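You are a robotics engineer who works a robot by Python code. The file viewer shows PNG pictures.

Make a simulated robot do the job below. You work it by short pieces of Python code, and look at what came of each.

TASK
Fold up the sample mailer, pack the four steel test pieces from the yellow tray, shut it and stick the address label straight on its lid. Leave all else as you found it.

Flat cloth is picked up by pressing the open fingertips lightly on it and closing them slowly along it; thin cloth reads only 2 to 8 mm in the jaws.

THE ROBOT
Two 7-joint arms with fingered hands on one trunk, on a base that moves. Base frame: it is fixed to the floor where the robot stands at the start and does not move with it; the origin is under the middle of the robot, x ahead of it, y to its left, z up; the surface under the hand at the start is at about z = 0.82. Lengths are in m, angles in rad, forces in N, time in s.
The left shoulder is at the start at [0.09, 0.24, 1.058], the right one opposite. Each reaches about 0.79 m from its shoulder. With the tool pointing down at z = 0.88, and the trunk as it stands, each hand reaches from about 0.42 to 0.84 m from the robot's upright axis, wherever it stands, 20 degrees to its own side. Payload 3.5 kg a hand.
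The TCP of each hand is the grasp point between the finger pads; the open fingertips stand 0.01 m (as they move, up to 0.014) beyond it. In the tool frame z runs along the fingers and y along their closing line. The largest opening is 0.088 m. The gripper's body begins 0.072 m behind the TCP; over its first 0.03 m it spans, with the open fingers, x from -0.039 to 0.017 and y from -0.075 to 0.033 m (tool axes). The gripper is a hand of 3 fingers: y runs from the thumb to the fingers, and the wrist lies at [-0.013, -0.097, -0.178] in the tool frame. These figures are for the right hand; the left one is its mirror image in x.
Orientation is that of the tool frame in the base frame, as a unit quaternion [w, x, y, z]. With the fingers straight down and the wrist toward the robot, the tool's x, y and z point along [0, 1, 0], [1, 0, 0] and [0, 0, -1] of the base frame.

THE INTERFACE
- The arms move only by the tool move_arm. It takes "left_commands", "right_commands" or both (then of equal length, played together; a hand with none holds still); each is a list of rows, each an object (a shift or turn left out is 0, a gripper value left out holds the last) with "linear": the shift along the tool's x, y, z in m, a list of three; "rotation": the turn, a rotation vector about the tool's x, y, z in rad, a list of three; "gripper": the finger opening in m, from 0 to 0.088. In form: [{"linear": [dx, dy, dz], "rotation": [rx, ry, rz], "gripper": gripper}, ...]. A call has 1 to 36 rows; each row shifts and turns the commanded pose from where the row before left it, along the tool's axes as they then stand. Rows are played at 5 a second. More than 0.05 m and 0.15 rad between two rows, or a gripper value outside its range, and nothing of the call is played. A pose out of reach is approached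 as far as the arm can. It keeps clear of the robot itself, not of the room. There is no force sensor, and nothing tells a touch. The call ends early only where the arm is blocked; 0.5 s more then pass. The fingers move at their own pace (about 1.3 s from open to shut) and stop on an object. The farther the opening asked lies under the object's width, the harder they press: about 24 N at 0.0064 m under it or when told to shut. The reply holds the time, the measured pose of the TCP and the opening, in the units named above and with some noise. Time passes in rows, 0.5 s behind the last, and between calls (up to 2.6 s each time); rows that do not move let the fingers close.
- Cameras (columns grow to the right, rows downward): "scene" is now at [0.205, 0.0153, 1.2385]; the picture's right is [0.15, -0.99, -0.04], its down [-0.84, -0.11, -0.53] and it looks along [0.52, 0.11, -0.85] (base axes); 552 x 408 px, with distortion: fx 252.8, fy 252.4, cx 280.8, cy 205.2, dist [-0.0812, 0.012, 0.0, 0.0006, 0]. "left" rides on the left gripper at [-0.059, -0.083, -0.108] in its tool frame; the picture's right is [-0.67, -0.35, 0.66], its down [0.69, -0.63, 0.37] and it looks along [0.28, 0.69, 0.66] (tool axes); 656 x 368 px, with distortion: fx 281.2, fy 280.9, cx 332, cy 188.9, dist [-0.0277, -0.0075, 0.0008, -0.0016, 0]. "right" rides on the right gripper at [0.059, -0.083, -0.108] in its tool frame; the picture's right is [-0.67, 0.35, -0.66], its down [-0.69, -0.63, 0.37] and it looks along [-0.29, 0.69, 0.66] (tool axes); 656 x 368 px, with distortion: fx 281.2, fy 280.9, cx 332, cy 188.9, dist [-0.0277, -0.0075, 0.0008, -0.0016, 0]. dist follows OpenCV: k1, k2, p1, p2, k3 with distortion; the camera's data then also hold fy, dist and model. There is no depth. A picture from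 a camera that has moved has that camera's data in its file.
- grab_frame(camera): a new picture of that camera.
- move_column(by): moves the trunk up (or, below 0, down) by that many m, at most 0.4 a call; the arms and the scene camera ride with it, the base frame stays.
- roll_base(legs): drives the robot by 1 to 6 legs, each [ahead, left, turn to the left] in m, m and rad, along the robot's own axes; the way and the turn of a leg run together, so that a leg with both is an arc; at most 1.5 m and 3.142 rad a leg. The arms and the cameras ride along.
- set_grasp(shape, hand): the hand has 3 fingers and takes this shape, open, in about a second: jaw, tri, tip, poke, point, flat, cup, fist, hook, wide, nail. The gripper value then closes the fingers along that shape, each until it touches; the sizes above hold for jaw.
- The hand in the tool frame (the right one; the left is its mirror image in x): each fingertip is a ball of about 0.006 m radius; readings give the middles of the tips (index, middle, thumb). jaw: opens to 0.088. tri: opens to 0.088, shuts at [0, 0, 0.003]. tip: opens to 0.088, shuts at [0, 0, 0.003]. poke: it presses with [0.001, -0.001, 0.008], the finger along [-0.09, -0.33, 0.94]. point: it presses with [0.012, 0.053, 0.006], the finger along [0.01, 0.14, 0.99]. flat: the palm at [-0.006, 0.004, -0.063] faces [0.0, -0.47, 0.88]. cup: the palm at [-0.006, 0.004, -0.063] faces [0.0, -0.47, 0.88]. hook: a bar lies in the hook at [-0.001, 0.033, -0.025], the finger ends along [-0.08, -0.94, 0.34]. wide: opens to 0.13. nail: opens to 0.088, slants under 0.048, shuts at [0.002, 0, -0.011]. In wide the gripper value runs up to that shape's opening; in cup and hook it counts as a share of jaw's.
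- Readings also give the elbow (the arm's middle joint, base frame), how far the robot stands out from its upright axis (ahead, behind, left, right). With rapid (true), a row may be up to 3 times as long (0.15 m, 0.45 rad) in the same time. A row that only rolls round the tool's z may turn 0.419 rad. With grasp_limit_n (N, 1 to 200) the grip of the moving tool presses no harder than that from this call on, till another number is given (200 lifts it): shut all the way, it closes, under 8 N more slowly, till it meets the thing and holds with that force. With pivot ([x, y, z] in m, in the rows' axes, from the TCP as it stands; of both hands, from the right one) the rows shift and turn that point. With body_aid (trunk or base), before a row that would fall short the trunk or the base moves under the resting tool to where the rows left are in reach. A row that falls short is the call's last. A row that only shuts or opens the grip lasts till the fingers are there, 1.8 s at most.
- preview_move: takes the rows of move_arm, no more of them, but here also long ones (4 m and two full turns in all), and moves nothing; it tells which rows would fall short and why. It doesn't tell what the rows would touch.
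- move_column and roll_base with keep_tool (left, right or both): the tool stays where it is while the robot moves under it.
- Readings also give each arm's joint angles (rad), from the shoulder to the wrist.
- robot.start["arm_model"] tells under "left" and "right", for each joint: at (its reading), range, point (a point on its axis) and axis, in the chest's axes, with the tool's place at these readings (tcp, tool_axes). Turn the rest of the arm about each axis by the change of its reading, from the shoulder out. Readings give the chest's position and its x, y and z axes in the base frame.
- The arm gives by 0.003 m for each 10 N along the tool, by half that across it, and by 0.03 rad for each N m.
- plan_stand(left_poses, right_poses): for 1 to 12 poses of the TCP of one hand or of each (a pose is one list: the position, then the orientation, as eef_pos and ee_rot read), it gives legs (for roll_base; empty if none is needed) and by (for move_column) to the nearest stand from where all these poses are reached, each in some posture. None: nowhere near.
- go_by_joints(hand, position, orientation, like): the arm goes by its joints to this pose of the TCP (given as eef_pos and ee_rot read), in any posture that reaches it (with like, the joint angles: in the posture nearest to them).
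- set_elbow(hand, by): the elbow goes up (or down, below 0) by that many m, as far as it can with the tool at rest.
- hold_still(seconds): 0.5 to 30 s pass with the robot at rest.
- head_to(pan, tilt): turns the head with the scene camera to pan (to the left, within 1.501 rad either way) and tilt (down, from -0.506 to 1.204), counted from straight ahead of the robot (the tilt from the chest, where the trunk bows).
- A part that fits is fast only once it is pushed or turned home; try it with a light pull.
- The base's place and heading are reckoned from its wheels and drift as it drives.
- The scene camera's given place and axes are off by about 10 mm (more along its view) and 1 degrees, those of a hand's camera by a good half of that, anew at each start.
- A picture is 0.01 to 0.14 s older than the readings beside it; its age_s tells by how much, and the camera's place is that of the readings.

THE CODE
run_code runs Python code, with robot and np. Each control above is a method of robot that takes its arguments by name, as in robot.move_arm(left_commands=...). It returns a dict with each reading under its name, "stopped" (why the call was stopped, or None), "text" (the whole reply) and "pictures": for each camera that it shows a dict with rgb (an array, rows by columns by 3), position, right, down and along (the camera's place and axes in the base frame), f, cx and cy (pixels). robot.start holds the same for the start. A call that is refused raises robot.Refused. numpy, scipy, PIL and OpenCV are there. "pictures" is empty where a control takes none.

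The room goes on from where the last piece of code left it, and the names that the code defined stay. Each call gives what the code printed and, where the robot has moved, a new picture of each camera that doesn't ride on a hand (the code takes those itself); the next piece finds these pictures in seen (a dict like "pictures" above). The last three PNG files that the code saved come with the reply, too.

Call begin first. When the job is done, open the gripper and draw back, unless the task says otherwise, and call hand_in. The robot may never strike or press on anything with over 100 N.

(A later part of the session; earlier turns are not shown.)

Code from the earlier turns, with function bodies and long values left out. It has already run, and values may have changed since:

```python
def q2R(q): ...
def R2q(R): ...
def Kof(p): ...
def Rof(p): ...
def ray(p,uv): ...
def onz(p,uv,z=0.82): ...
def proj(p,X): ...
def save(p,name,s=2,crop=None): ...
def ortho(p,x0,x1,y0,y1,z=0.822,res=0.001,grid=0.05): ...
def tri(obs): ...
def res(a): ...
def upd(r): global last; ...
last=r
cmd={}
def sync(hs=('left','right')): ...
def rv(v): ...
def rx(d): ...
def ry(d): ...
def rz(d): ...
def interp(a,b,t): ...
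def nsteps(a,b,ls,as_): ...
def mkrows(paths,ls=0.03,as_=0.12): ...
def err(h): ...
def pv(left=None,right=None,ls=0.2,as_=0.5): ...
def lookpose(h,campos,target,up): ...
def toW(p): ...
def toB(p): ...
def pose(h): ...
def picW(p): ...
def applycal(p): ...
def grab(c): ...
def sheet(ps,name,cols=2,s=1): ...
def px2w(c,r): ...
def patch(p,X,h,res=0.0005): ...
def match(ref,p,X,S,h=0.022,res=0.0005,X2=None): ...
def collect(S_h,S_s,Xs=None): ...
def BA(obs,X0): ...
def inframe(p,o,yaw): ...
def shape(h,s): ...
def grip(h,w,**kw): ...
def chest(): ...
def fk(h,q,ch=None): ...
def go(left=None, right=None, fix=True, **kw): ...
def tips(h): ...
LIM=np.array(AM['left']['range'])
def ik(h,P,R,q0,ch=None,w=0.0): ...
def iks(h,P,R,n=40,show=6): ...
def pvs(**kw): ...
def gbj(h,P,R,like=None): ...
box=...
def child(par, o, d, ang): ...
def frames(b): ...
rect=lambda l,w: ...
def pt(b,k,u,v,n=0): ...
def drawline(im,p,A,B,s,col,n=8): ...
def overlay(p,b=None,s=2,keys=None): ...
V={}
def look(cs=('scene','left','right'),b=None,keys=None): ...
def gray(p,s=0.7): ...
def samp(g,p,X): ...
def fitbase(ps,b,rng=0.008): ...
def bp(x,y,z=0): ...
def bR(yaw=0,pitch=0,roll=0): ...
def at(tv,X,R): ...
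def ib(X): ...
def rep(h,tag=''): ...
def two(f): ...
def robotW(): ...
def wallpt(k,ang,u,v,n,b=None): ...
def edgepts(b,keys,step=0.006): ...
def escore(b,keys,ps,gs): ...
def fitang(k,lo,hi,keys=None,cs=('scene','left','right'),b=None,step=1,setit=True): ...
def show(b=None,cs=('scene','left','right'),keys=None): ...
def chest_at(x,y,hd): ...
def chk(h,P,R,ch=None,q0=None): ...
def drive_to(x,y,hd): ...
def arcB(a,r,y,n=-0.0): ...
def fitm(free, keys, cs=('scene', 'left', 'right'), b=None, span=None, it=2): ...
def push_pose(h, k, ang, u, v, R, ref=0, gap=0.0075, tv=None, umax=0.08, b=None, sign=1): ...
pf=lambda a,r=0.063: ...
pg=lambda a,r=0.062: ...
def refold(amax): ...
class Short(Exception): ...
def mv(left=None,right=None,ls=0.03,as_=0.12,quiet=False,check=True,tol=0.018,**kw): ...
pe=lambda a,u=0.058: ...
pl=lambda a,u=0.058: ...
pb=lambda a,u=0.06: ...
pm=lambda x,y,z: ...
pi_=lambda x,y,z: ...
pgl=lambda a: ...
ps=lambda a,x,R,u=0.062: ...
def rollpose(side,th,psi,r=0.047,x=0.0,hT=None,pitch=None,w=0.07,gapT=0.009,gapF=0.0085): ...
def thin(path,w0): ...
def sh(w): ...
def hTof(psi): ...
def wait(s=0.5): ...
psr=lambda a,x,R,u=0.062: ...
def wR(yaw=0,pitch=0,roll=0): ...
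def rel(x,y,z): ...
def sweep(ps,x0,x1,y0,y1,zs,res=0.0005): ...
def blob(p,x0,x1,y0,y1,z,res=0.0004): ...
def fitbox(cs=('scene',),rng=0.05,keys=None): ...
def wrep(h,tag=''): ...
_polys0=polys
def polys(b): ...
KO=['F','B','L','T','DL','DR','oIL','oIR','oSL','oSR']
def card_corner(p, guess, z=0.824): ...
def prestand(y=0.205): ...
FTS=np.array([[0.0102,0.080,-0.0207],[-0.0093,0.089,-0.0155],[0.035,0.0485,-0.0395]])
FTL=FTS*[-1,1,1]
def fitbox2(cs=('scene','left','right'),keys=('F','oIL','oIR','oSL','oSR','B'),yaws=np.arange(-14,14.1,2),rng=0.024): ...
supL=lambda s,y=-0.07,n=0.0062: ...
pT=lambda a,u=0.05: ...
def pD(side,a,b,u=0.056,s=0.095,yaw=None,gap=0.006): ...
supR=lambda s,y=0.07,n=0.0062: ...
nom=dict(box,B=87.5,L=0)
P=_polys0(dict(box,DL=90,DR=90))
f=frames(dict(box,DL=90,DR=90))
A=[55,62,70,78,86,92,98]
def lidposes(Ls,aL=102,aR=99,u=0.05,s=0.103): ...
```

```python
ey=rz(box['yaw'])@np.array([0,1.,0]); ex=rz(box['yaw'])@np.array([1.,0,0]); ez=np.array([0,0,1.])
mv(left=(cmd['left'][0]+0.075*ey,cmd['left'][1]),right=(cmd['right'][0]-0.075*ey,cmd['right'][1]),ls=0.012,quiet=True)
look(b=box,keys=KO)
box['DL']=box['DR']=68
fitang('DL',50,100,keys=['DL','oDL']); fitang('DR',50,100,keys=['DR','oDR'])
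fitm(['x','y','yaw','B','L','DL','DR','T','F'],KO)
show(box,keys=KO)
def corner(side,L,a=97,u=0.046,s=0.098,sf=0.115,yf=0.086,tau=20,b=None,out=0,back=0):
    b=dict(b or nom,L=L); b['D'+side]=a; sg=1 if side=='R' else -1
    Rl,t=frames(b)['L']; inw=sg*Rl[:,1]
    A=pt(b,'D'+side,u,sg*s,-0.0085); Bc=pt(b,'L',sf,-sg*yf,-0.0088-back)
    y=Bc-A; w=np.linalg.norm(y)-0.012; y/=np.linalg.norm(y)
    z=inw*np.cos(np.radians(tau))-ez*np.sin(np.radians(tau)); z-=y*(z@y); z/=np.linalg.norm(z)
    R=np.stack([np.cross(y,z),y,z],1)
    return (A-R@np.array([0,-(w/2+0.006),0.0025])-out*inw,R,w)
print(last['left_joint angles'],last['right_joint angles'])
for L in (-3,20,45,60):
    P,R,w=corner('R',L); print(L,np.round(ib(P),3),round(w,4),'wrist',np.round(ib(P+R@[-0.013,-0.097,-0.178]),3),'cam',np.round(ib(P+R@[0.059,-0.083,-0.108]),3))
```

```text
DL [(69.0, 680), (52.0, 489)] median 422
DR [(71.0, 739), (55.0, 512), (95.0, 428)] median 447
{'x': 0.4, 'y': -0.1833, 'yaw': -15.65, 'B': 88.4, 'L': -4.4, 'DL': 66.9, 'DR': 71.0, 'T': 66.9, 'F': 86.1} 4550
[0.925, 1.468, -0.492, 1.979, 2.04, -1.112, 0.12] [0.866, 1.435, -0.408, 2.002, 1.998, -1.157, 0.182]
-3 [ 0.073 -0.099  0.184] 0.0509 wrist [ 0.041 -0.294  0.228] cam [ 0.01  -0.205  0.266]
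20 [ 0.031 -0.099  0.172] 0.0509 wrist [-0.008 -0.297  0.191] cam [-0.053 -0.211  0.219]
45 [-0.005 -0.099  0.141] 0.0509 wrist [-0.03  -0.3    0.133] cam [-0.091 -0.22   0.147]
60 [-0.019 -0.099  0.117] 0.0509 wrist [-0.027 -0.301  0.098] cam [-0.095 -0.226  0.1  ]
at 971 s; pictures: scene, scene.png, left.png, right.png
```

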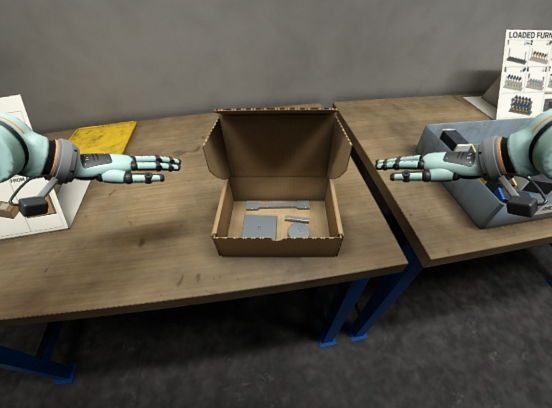

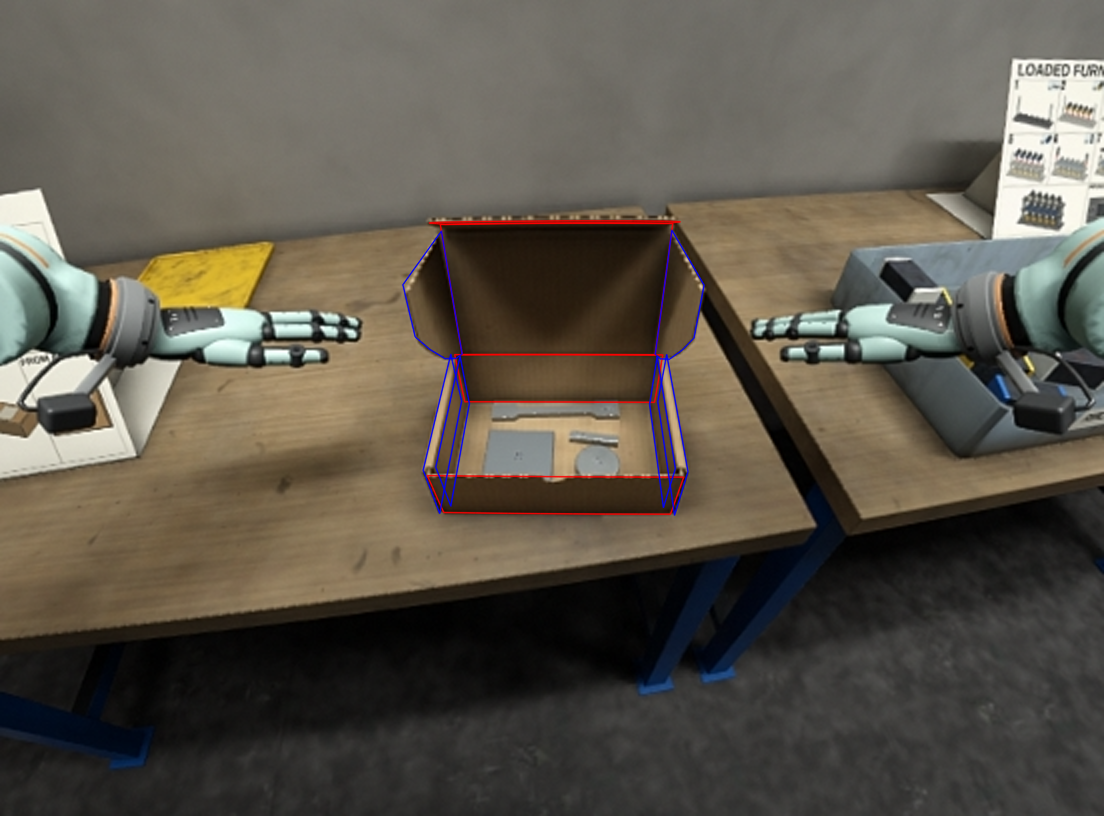

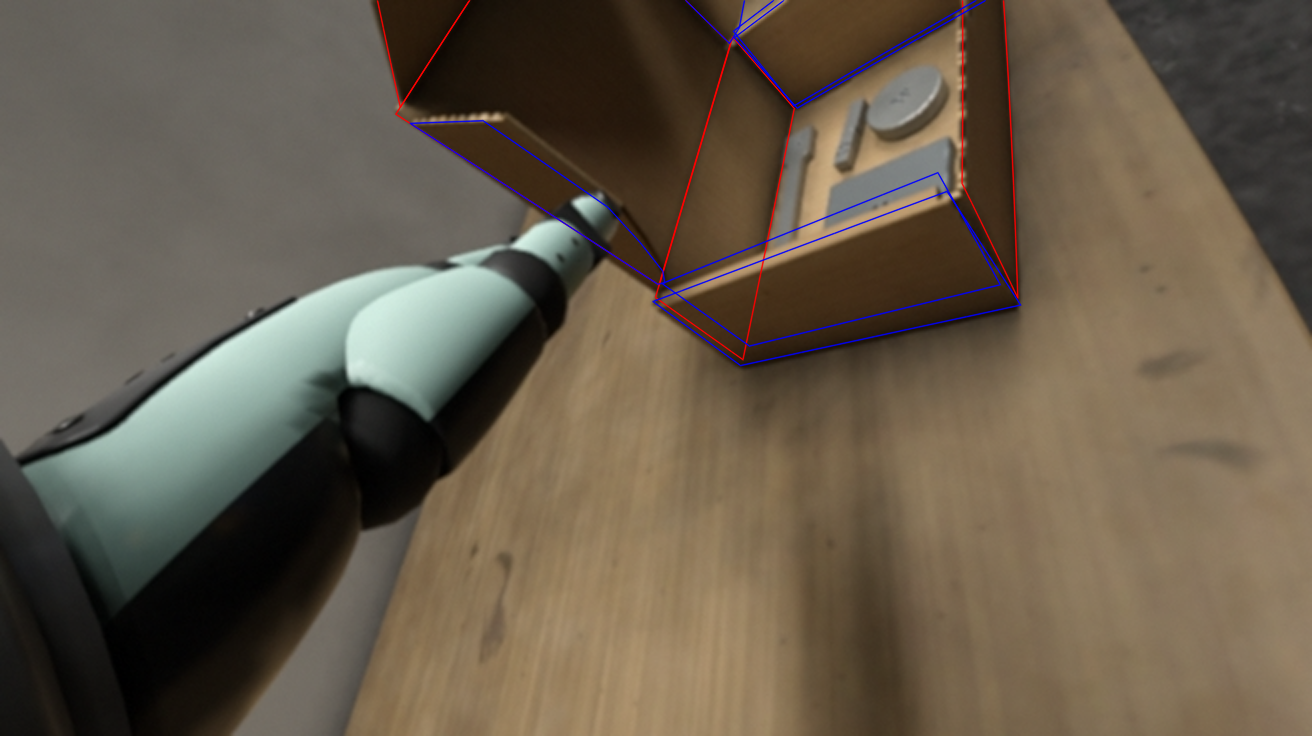

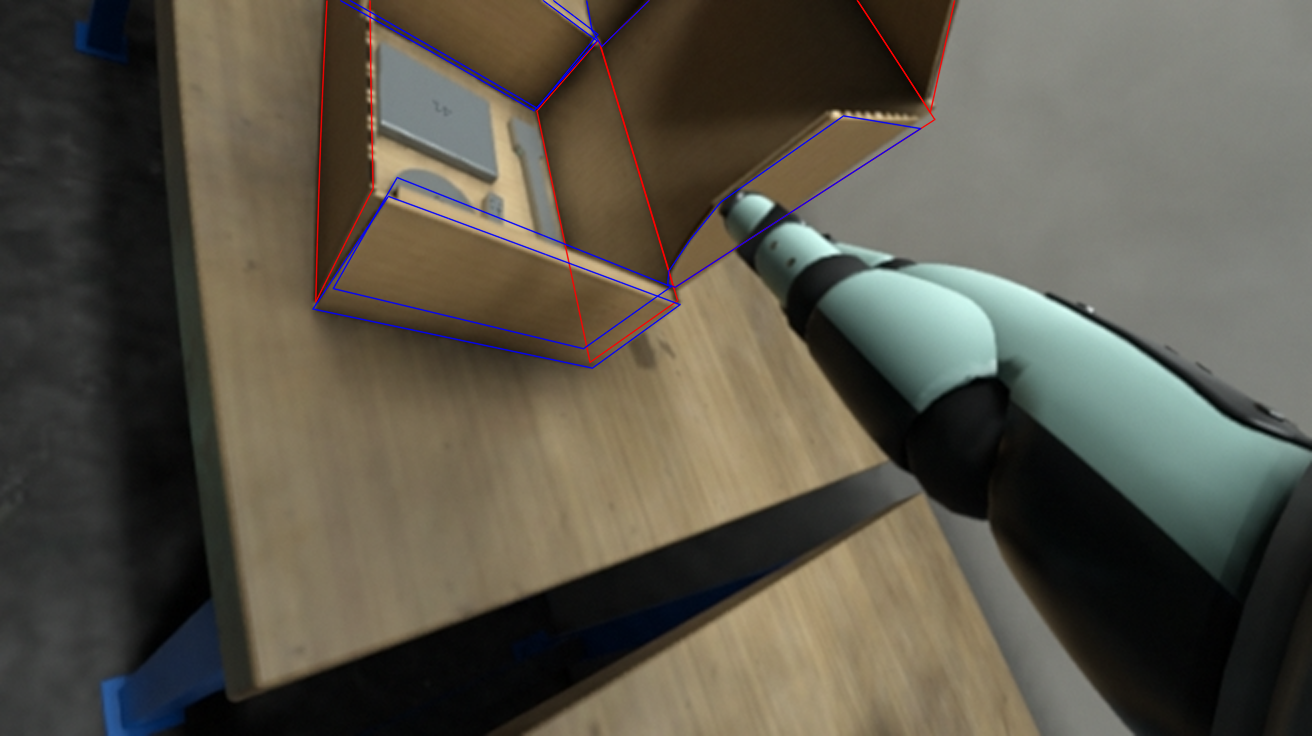

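```python
nom=dict(box,B=88,L=0,x=0.400,y=-0.1826,yaw=-15.5)
for side,h in (('R','right'),('L','left')):
    q=last[h+'_joint angles']
    for L,out in ((-4,0.08),(-4,0),(20,0),(45,0)):
        P,R,w=corner(side,L,out=out,tau=25)
        q,e,pts=ik(h,P,R,q); print(h,L,out,'e%.3f'%e,np.round(q,2),'m %.2f'%np.minimum(q-LIM[:,0],LIM[:,1]-q).min(),'elbow',np.round(ib(pts[3]),2))
print(LIM.T)
print(pvs(left=[corner('L',L,out=o,tau=25)[:2] for L,o in((-4,0.08),(-4,0),(20,0),(45,0))],right=[corner('R',L,out=o,tau=25)[:2] for L,o in((-4,0.08),(-4,0),(20,0),(45,0))]))
print(np.round(ib(cmd['right'][0]),3))
```

```text
right -4 0.08 e0.000 [ 1.12  1.01 -0.52  1.29  2.56 -1.18  0.37] m 0.31 elbow [-0.23 -0.44  0.18]
right -4 0 e0.000 [ 1.19  0.93 -0.63  1.39  2.37 -0.98  0.46] m 0.49 elbow [-0.21 -0.42  0.18]
right 20 0 e0.000 [ 0.91  0.9  -0.42  1.65  2.31 -0.79  0.03] m 0.55 elbow [-0.26 -0.43  0.12]
right 45 0 e0.000 [ 0.7   0.67 -0.2   1.67  2.46 -0.99 -0.49] m 0.41 elbow [-0.29 -0.4   0.05]
left -4 0.08 e0.000 [ 1.16  1.03 -0.59  1.25  2.63 -1.18  0.31] m 0.23 elbow [-0.24  0.44  0.19]
left -4 0 e0.000 [ 1.22  0.95 -0.69  1.36  2.46 -0.97  0.39] m 0.41 elbow [-0.22  0.41  0.19]
left 20 0 e0.000 [ 0.94  0.93 -0.47  1.62  2.4  -0.79 -0.04] m 0.46 elbow [-0.26  0.43  0.13]
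left 45 0 e0.000 [ 0.71  0.71 -0.24  1.64  2.53 -0.99 -0.54] m 0.33 elbow [-0.3   0.4   0.06]
[[-1.1519 -0.4014 -2.5656  0.0349 -2.8623 -2.8623 -3.002 ]
 [ 2.9671  2.5656  2.5656  2.5133  2.8623  2.8623  3.002 ]]
every row is in reach
[-0.033 -0.247  0.131]
at 971 s; pictures: scene
```

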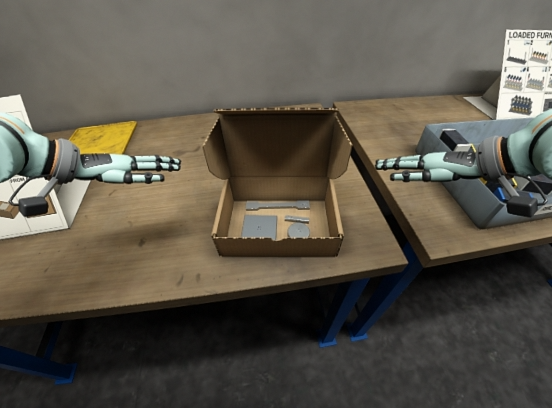

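```python
for px in [(962,455),(836,292)]:
    print(np.round(ib(onz(V['scene'],np.array(px)/2,0.822)[0]),3))
shape('jaw','left'); shape('jaw','right')
def cw(side,L,**k):
    P,R,w=corner(side,L,tau=25,**k); return (P,R,w)
W0=corner('R',0)[2]
mid=lambda h,sg:(cmd[h][0]+0.04*ez+0.02*ex,cmd[h][1],W0)
aL=corner('L',-4,out=0.068,tau=25); aR=corner('R',-4,out=0.068,tau=25)
mv(left=[mid('left',1),(aL[0]+0.008*ex,aL[1],W0)],right=[mid('right',-1),(aR[0]+0.008*ex,aR[1],W0)],ls=0.02,as_=0.1,quiet=True)
rep('left');rep('right')
print(np.round(ib(toW(last['left_elbow'])),2),np.round(ib(toW(last['right_elbow'])),2))
look(b=box,keys=KO)
```

```text
[-0.003 -0.468 -0.003]
[ 0.313 -0.428 -0.003]
Traceback (most recent call last):
  File "code156", line 3, in <module>
    shape('jaw','left'); shape('jaw','right')
    ~~~~~^^^^^^^^^^^^^^
  File "code16", line 3, in shape
    r=upd(robot.set_grasp(shape=s,hand=h)); return r
          ~~~~~~~~~~~~~~~^^^^^^^^^^^^^^^^
Refused: no such shape or hand
at 971 s; pictures: none, as the robot has not moved
```

```python
shape('left','jaw'); shape('right','jaw')
def cw(side,L,**k):
    P,R,w=corner(side,L,tau=25,**k); return (P,R,w)
W0=corner('R',0)[2]
mid=lambda h,sg:(cmd[h][0]+0.04*ez+0.02*ex,cmd[h][1],W0)
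aL=corner('L',-4,out=0.068,tau=25); aR=corner('R',-4,out=0.068,tau=25)
mv(left=[mid('left',1),(aL[0]+0.008*ex,aL[1],W0)],right=[mid('right',-1),(aR[0]+0.008*ex,aR[1],W0)],ls=0.02,as_=0.1,quiet=True)
rep('left');rep('right')
print(np.round(ib(toW(last['left_elbow'])),2),np.round(ib(toW(last['right_elbow'])),2))
look(b=box,keys=KO)
```

```text
left err [-0.4 -1.  -0.9] [-0.1  0.1 -0.1] tips(box mm) [[105.3, 151.9, 191.8], [111.0, 156.4, 179.9], [51.3, 179.4, 176.8]] w 0.0504
 right err [-1.4 -0.5  0.5] [ 0.1 -0.1 -0.2] tips(box mm) [[104.7, -150.7, 191.6], [110.8, -157.6, 181.6], [49.8, -178.0, 177.1]] w 0.052
[-0.24  0.43  0.19] [-0.23 -0.43  0.18]
at 976 s; pictures: scene, scene.png, left.png, right.png
```

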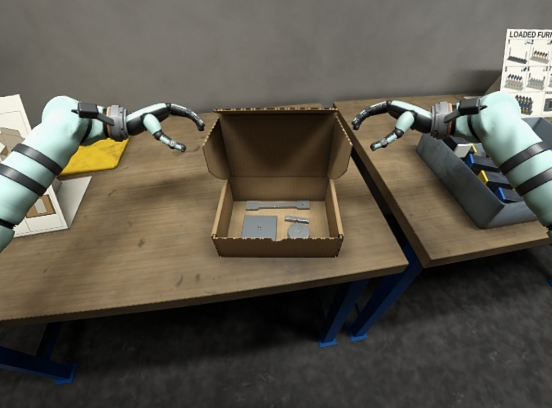

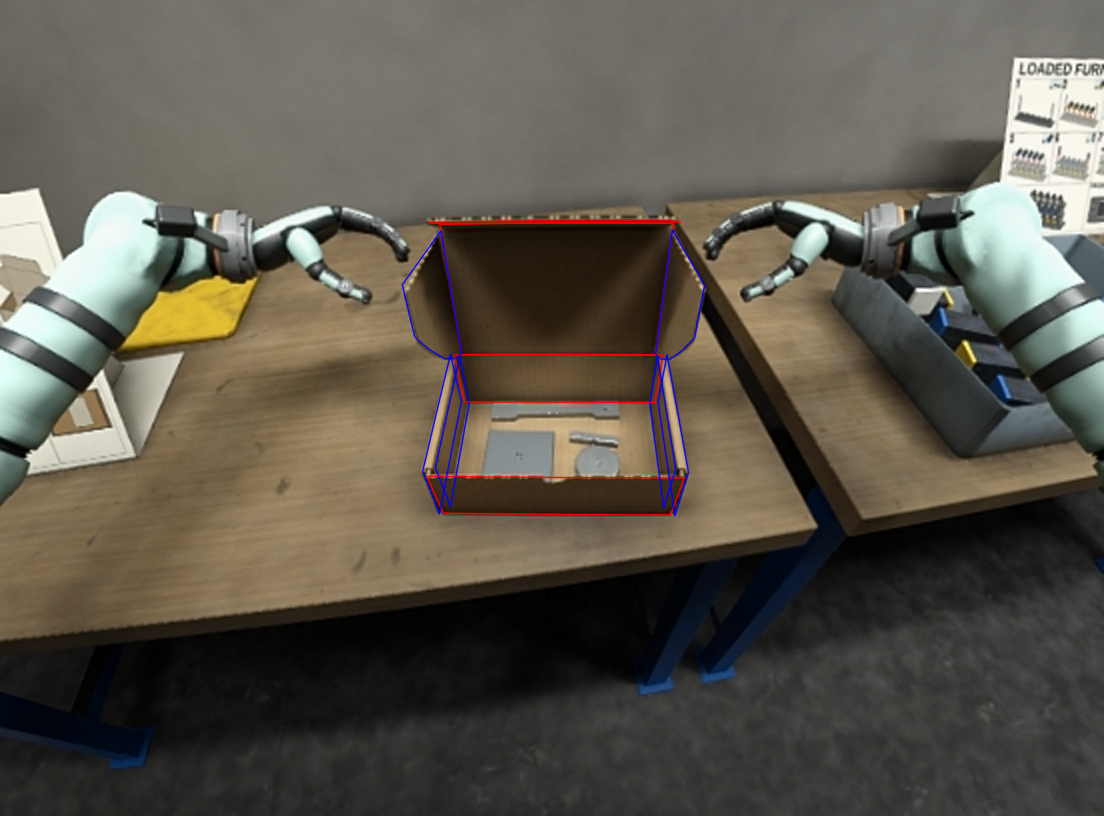

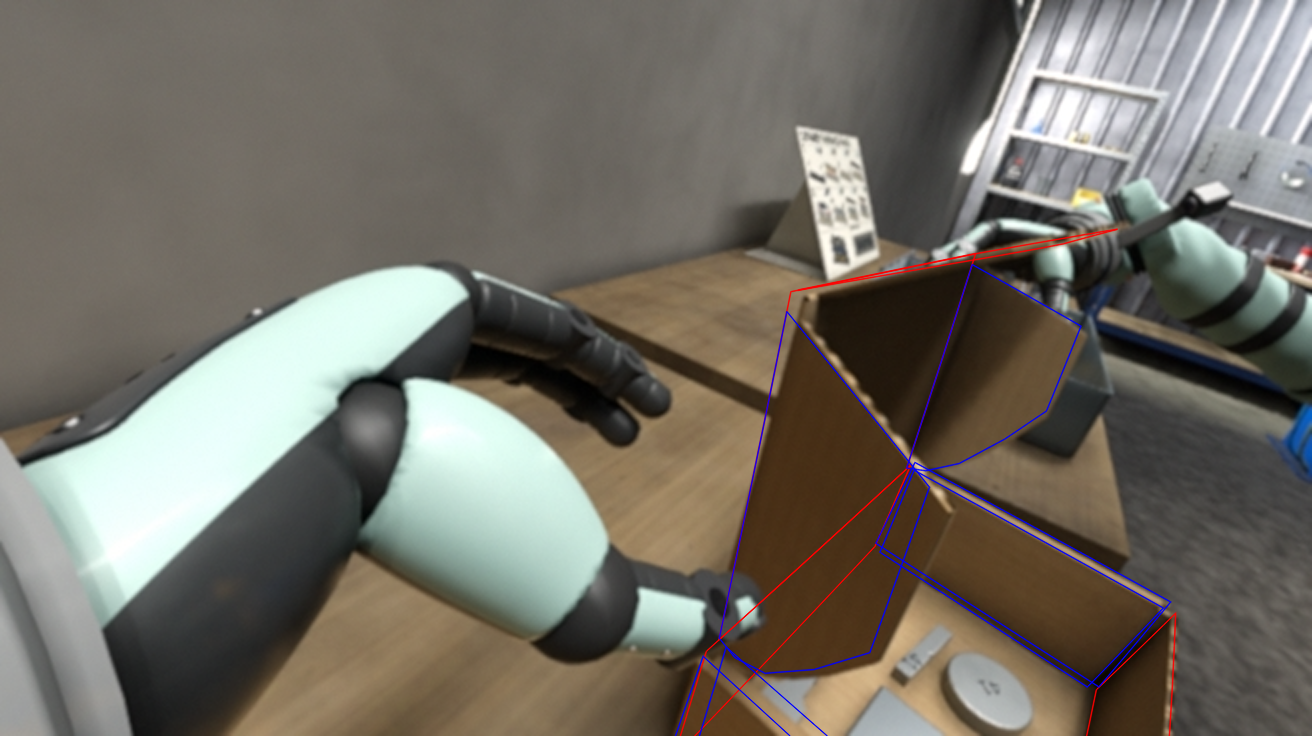

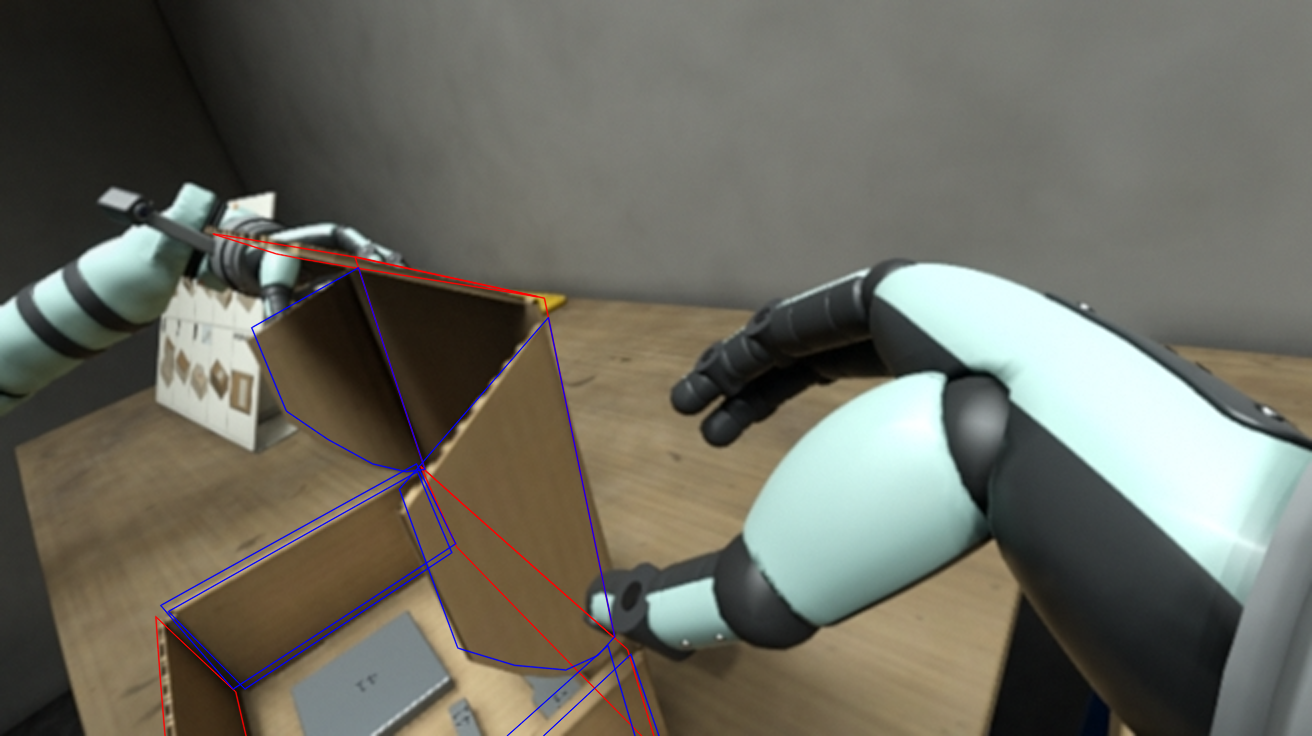

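```python
def cpose(side,L,dx=0,out=0,**k):
    P,R,w=corner(side,L,tau=25,out=out,**k); return (P+dx*ex,R)
seq=[(-4,0.012,0.068),(-4,0.012,0.018),(-4,0.008,0.0),(-2,0.002,0)]
mv(left=[cpose('L',*s_) for s_ in seq],right=[cpose('R',*s_) for s_ in seq],ls=0.007,quiet=True)
rep('left');rep('right')
box['DL']=box['DR']=96
look(b=box,keys=KO)
fitang('DL',75,110,keys=['DL','oDL']); fitang('DR',75,110,keys=['DR','oDR']); fitang('L',-10,15,keys=['L','T','DL','DR'])
show(box,keys=KO)
```

```text
left err [ 0.6  0.4 -0.7] [-0.2  0.1 -0.3] tips(box mm) [[95.9, 85.5, 192.6], [102.0, 89.8, 180.9], [42.3, 113.2, 174.2]] w 0.0502
 right err [-1.4  0.   0. ] [ 0.  -0.3 -0.4] tips(box mm) [[94.3, -82.4, 191.8], [100.8, -89.2, 182.0], [40.8, -110.2, 174.6]] w 0.0509
DL [(90.0, 594), (96.0, 580)] median 496
DR [(94.0, 612), (75.0, 405)] median 436
L [(0.0, 2332), (15.0, 1294)] median 1681
at 980 s; pictures: scene, scene.png, left.png, right.png
```

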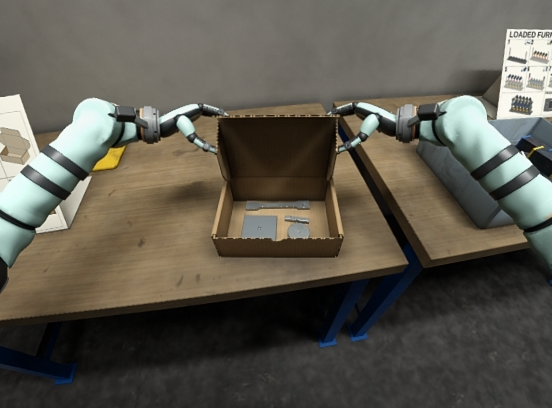

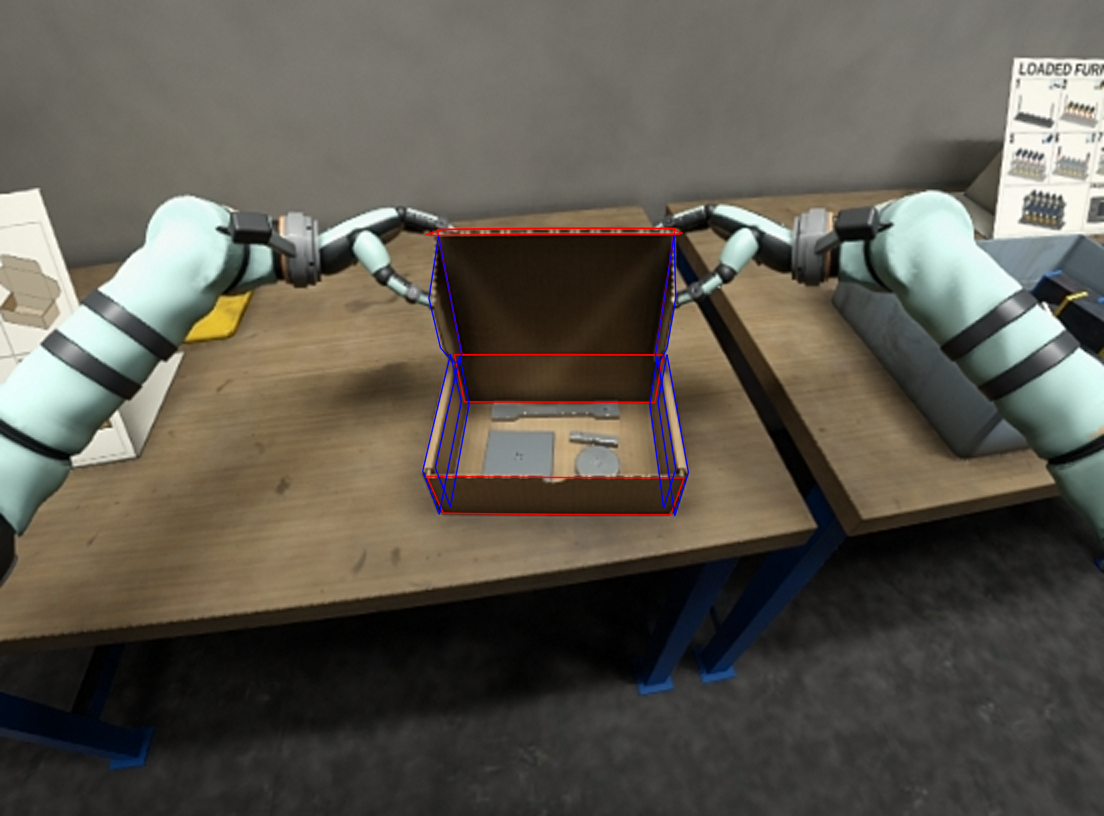

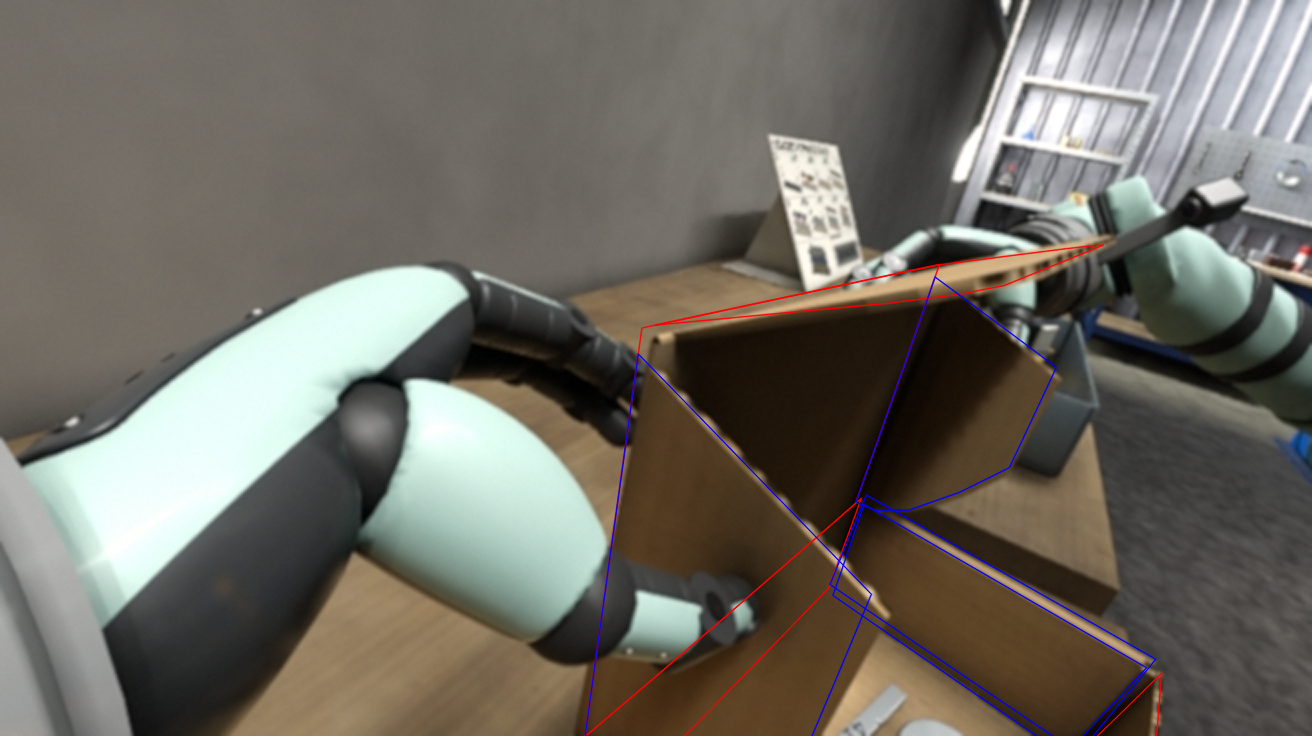

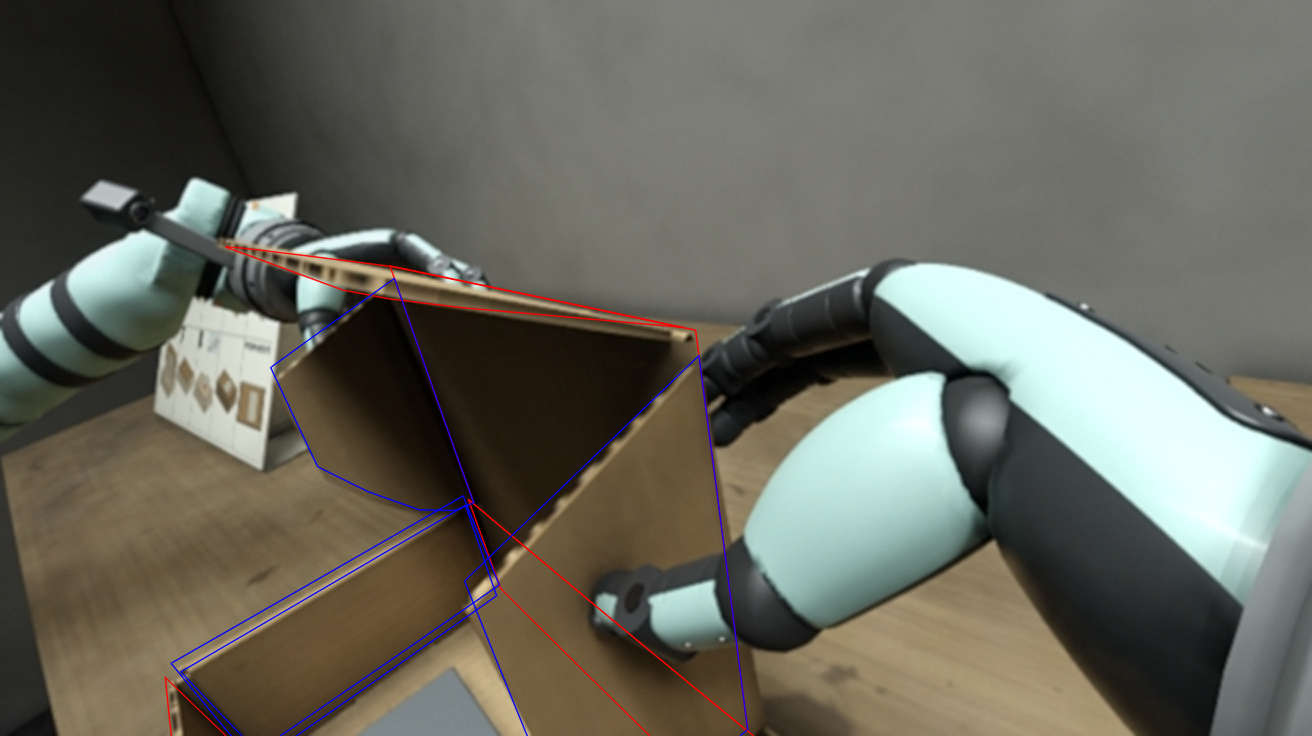

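```python
Ls=[-1,3,8,15]
mv(left=[cpose('L',L,out=-0.0045) for L in Ls],right=[cpose('R',L,out=-0.0025) for L in Ls],ls=0.005,as_=0.05,quiet=True)
rep('left');rep('right')
box['DL']=box['DR']=97;box['L']=14
look(b=box,keys=KO)
fitang('L',0,25,keys=['L','T','DL','DR'])
fitm(['x','y','yaw','B','L','DL','DR','T'],KO,span={'x':3,'y':3,'yaw':3})
show(box,keys=KO)
```

```text
left err [-1.3  1.2 -0.6] [-0.2 -0.1  0.1] tips(box mm) [[56.5, 81.3, 191.7], [64.1, 87.2, 180.0], [11.9, 106.3, 160.0]] w 0.0464
 right err [-0.6 -0.7  0.3] [ 0.2 -0.4 -0.4] tips(box mm) [[58.0, -80.5, 192.1], [66.6, -87.3, 181.0], [12.1, -107.4, 159.6]] w 0.0537
L [(14.0, 1935), (5.0, 1556), (23.0, 1436)] median 1438
{'x': 0.3993, 'y': -0.1826, 'yaw': -15.4, 'B': 88.4, 'L': 13.3, 'DL': 101.9, 'DR': 100.5, 'T': 60.6} 4484
at 983 s; pictures: scene, scene.png, left.png, right.png
```

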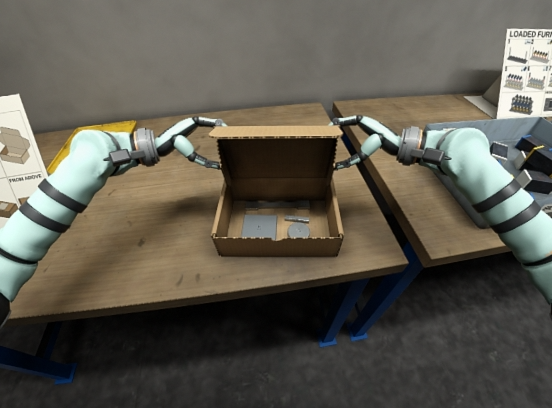

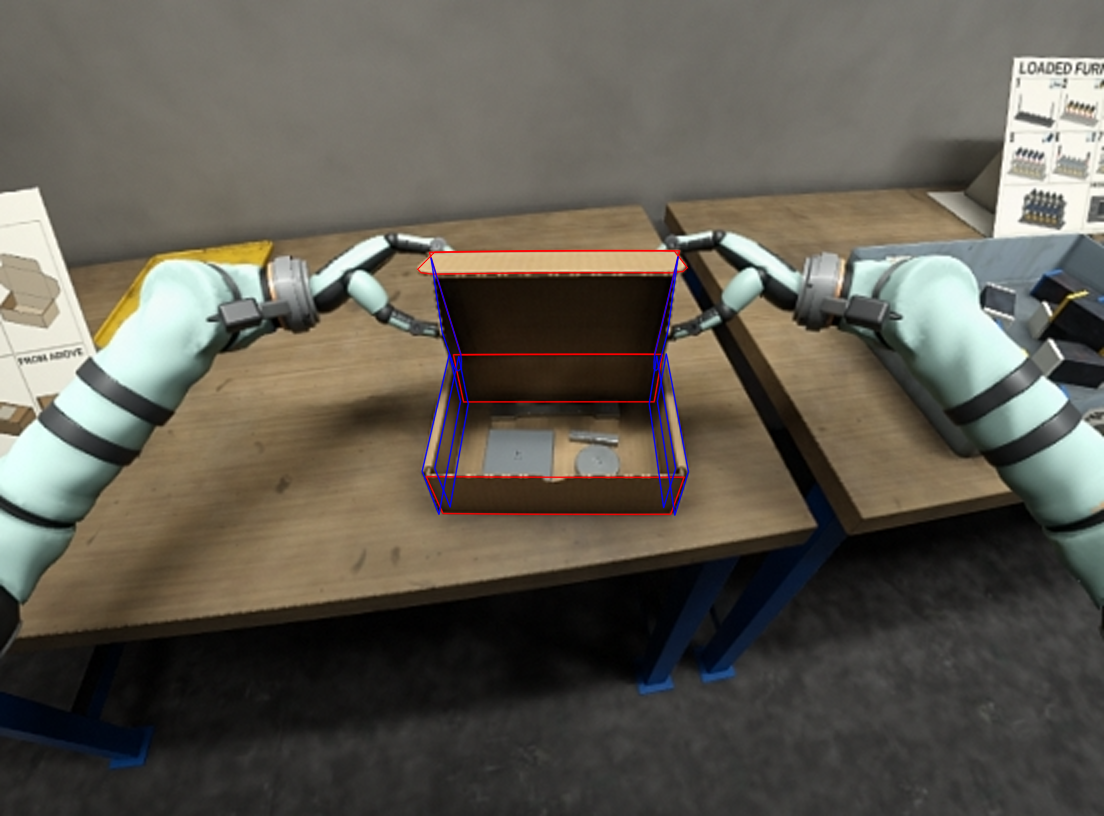

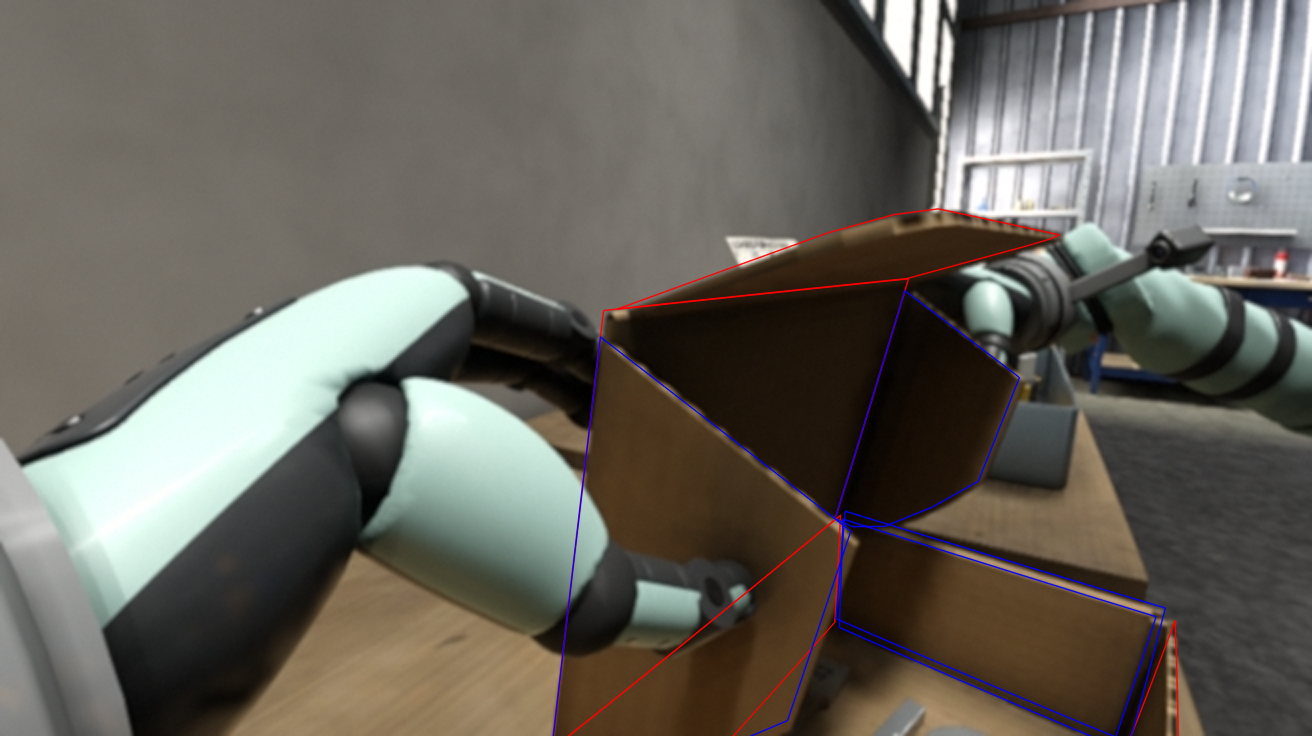

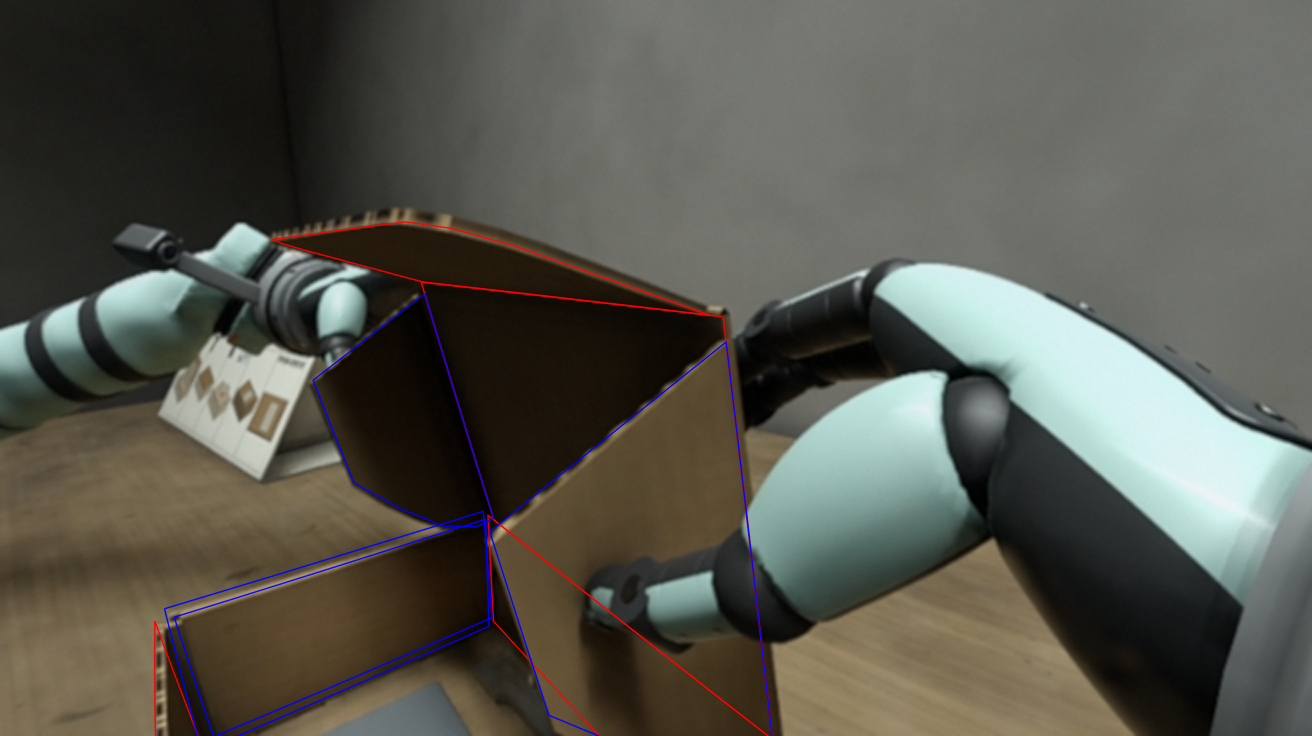

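```python
Ls=[20,27,34,42]
mv(left=[cpose('L',L,out=-0.0025) for L in Ls],right=[cpose('R',L,out=-0.001) for L in Ls],ls=0.006,as_=0.05,quiet=True)
rep('left');rep('right')
print(np.round(ib(toW(last['left_elbow'])),2),np.round(ib(toW(last['right_elbow'])),2))
box['DL']=box['DR']=97;box['L']=40
look(b=box,keys=KO)
fitang('L',25,50,keys=['L','T','DL','DR'])
fitm(['x','y','yaw','B','L','DL','DR','T'],KO,span={'x':3,'y':3,'yaw':3})
show(box,keys=KO)
```

```text
left err [0.4 1.2 0.1] [-0.3 -0.   0. ] tips(box mm) [[8.7, 83.2, 168.6], [20.5, 87.8, 162.2], [-17.2, 109.3, 119.9]] w 0.0481
 right err [0.8 0.9 1. ] [ 0.2 -0.4 -0.7] tips(box mm) [[8.5, -83.1, 168.1], [19.1, -87.2, 160.3], [-16.3, -107.1, 121.6]] w 0.0446
[-0.29  0.4   0.05] [-0.29 -0.4   0.05]
L [(41.0, 1569), (25.0, 1190), (47.0, 1161)] median 1048
{'x': 0.3965, 'y': -0.1819, 'yaw': -15.4, 'B': 88.4, 'L': 40.3, 'DL': 95.6, 'DR': 94.9, 'T': 58.5} 3695
at 985 s; pictures: scene, scene.png, left.png, right.png
```

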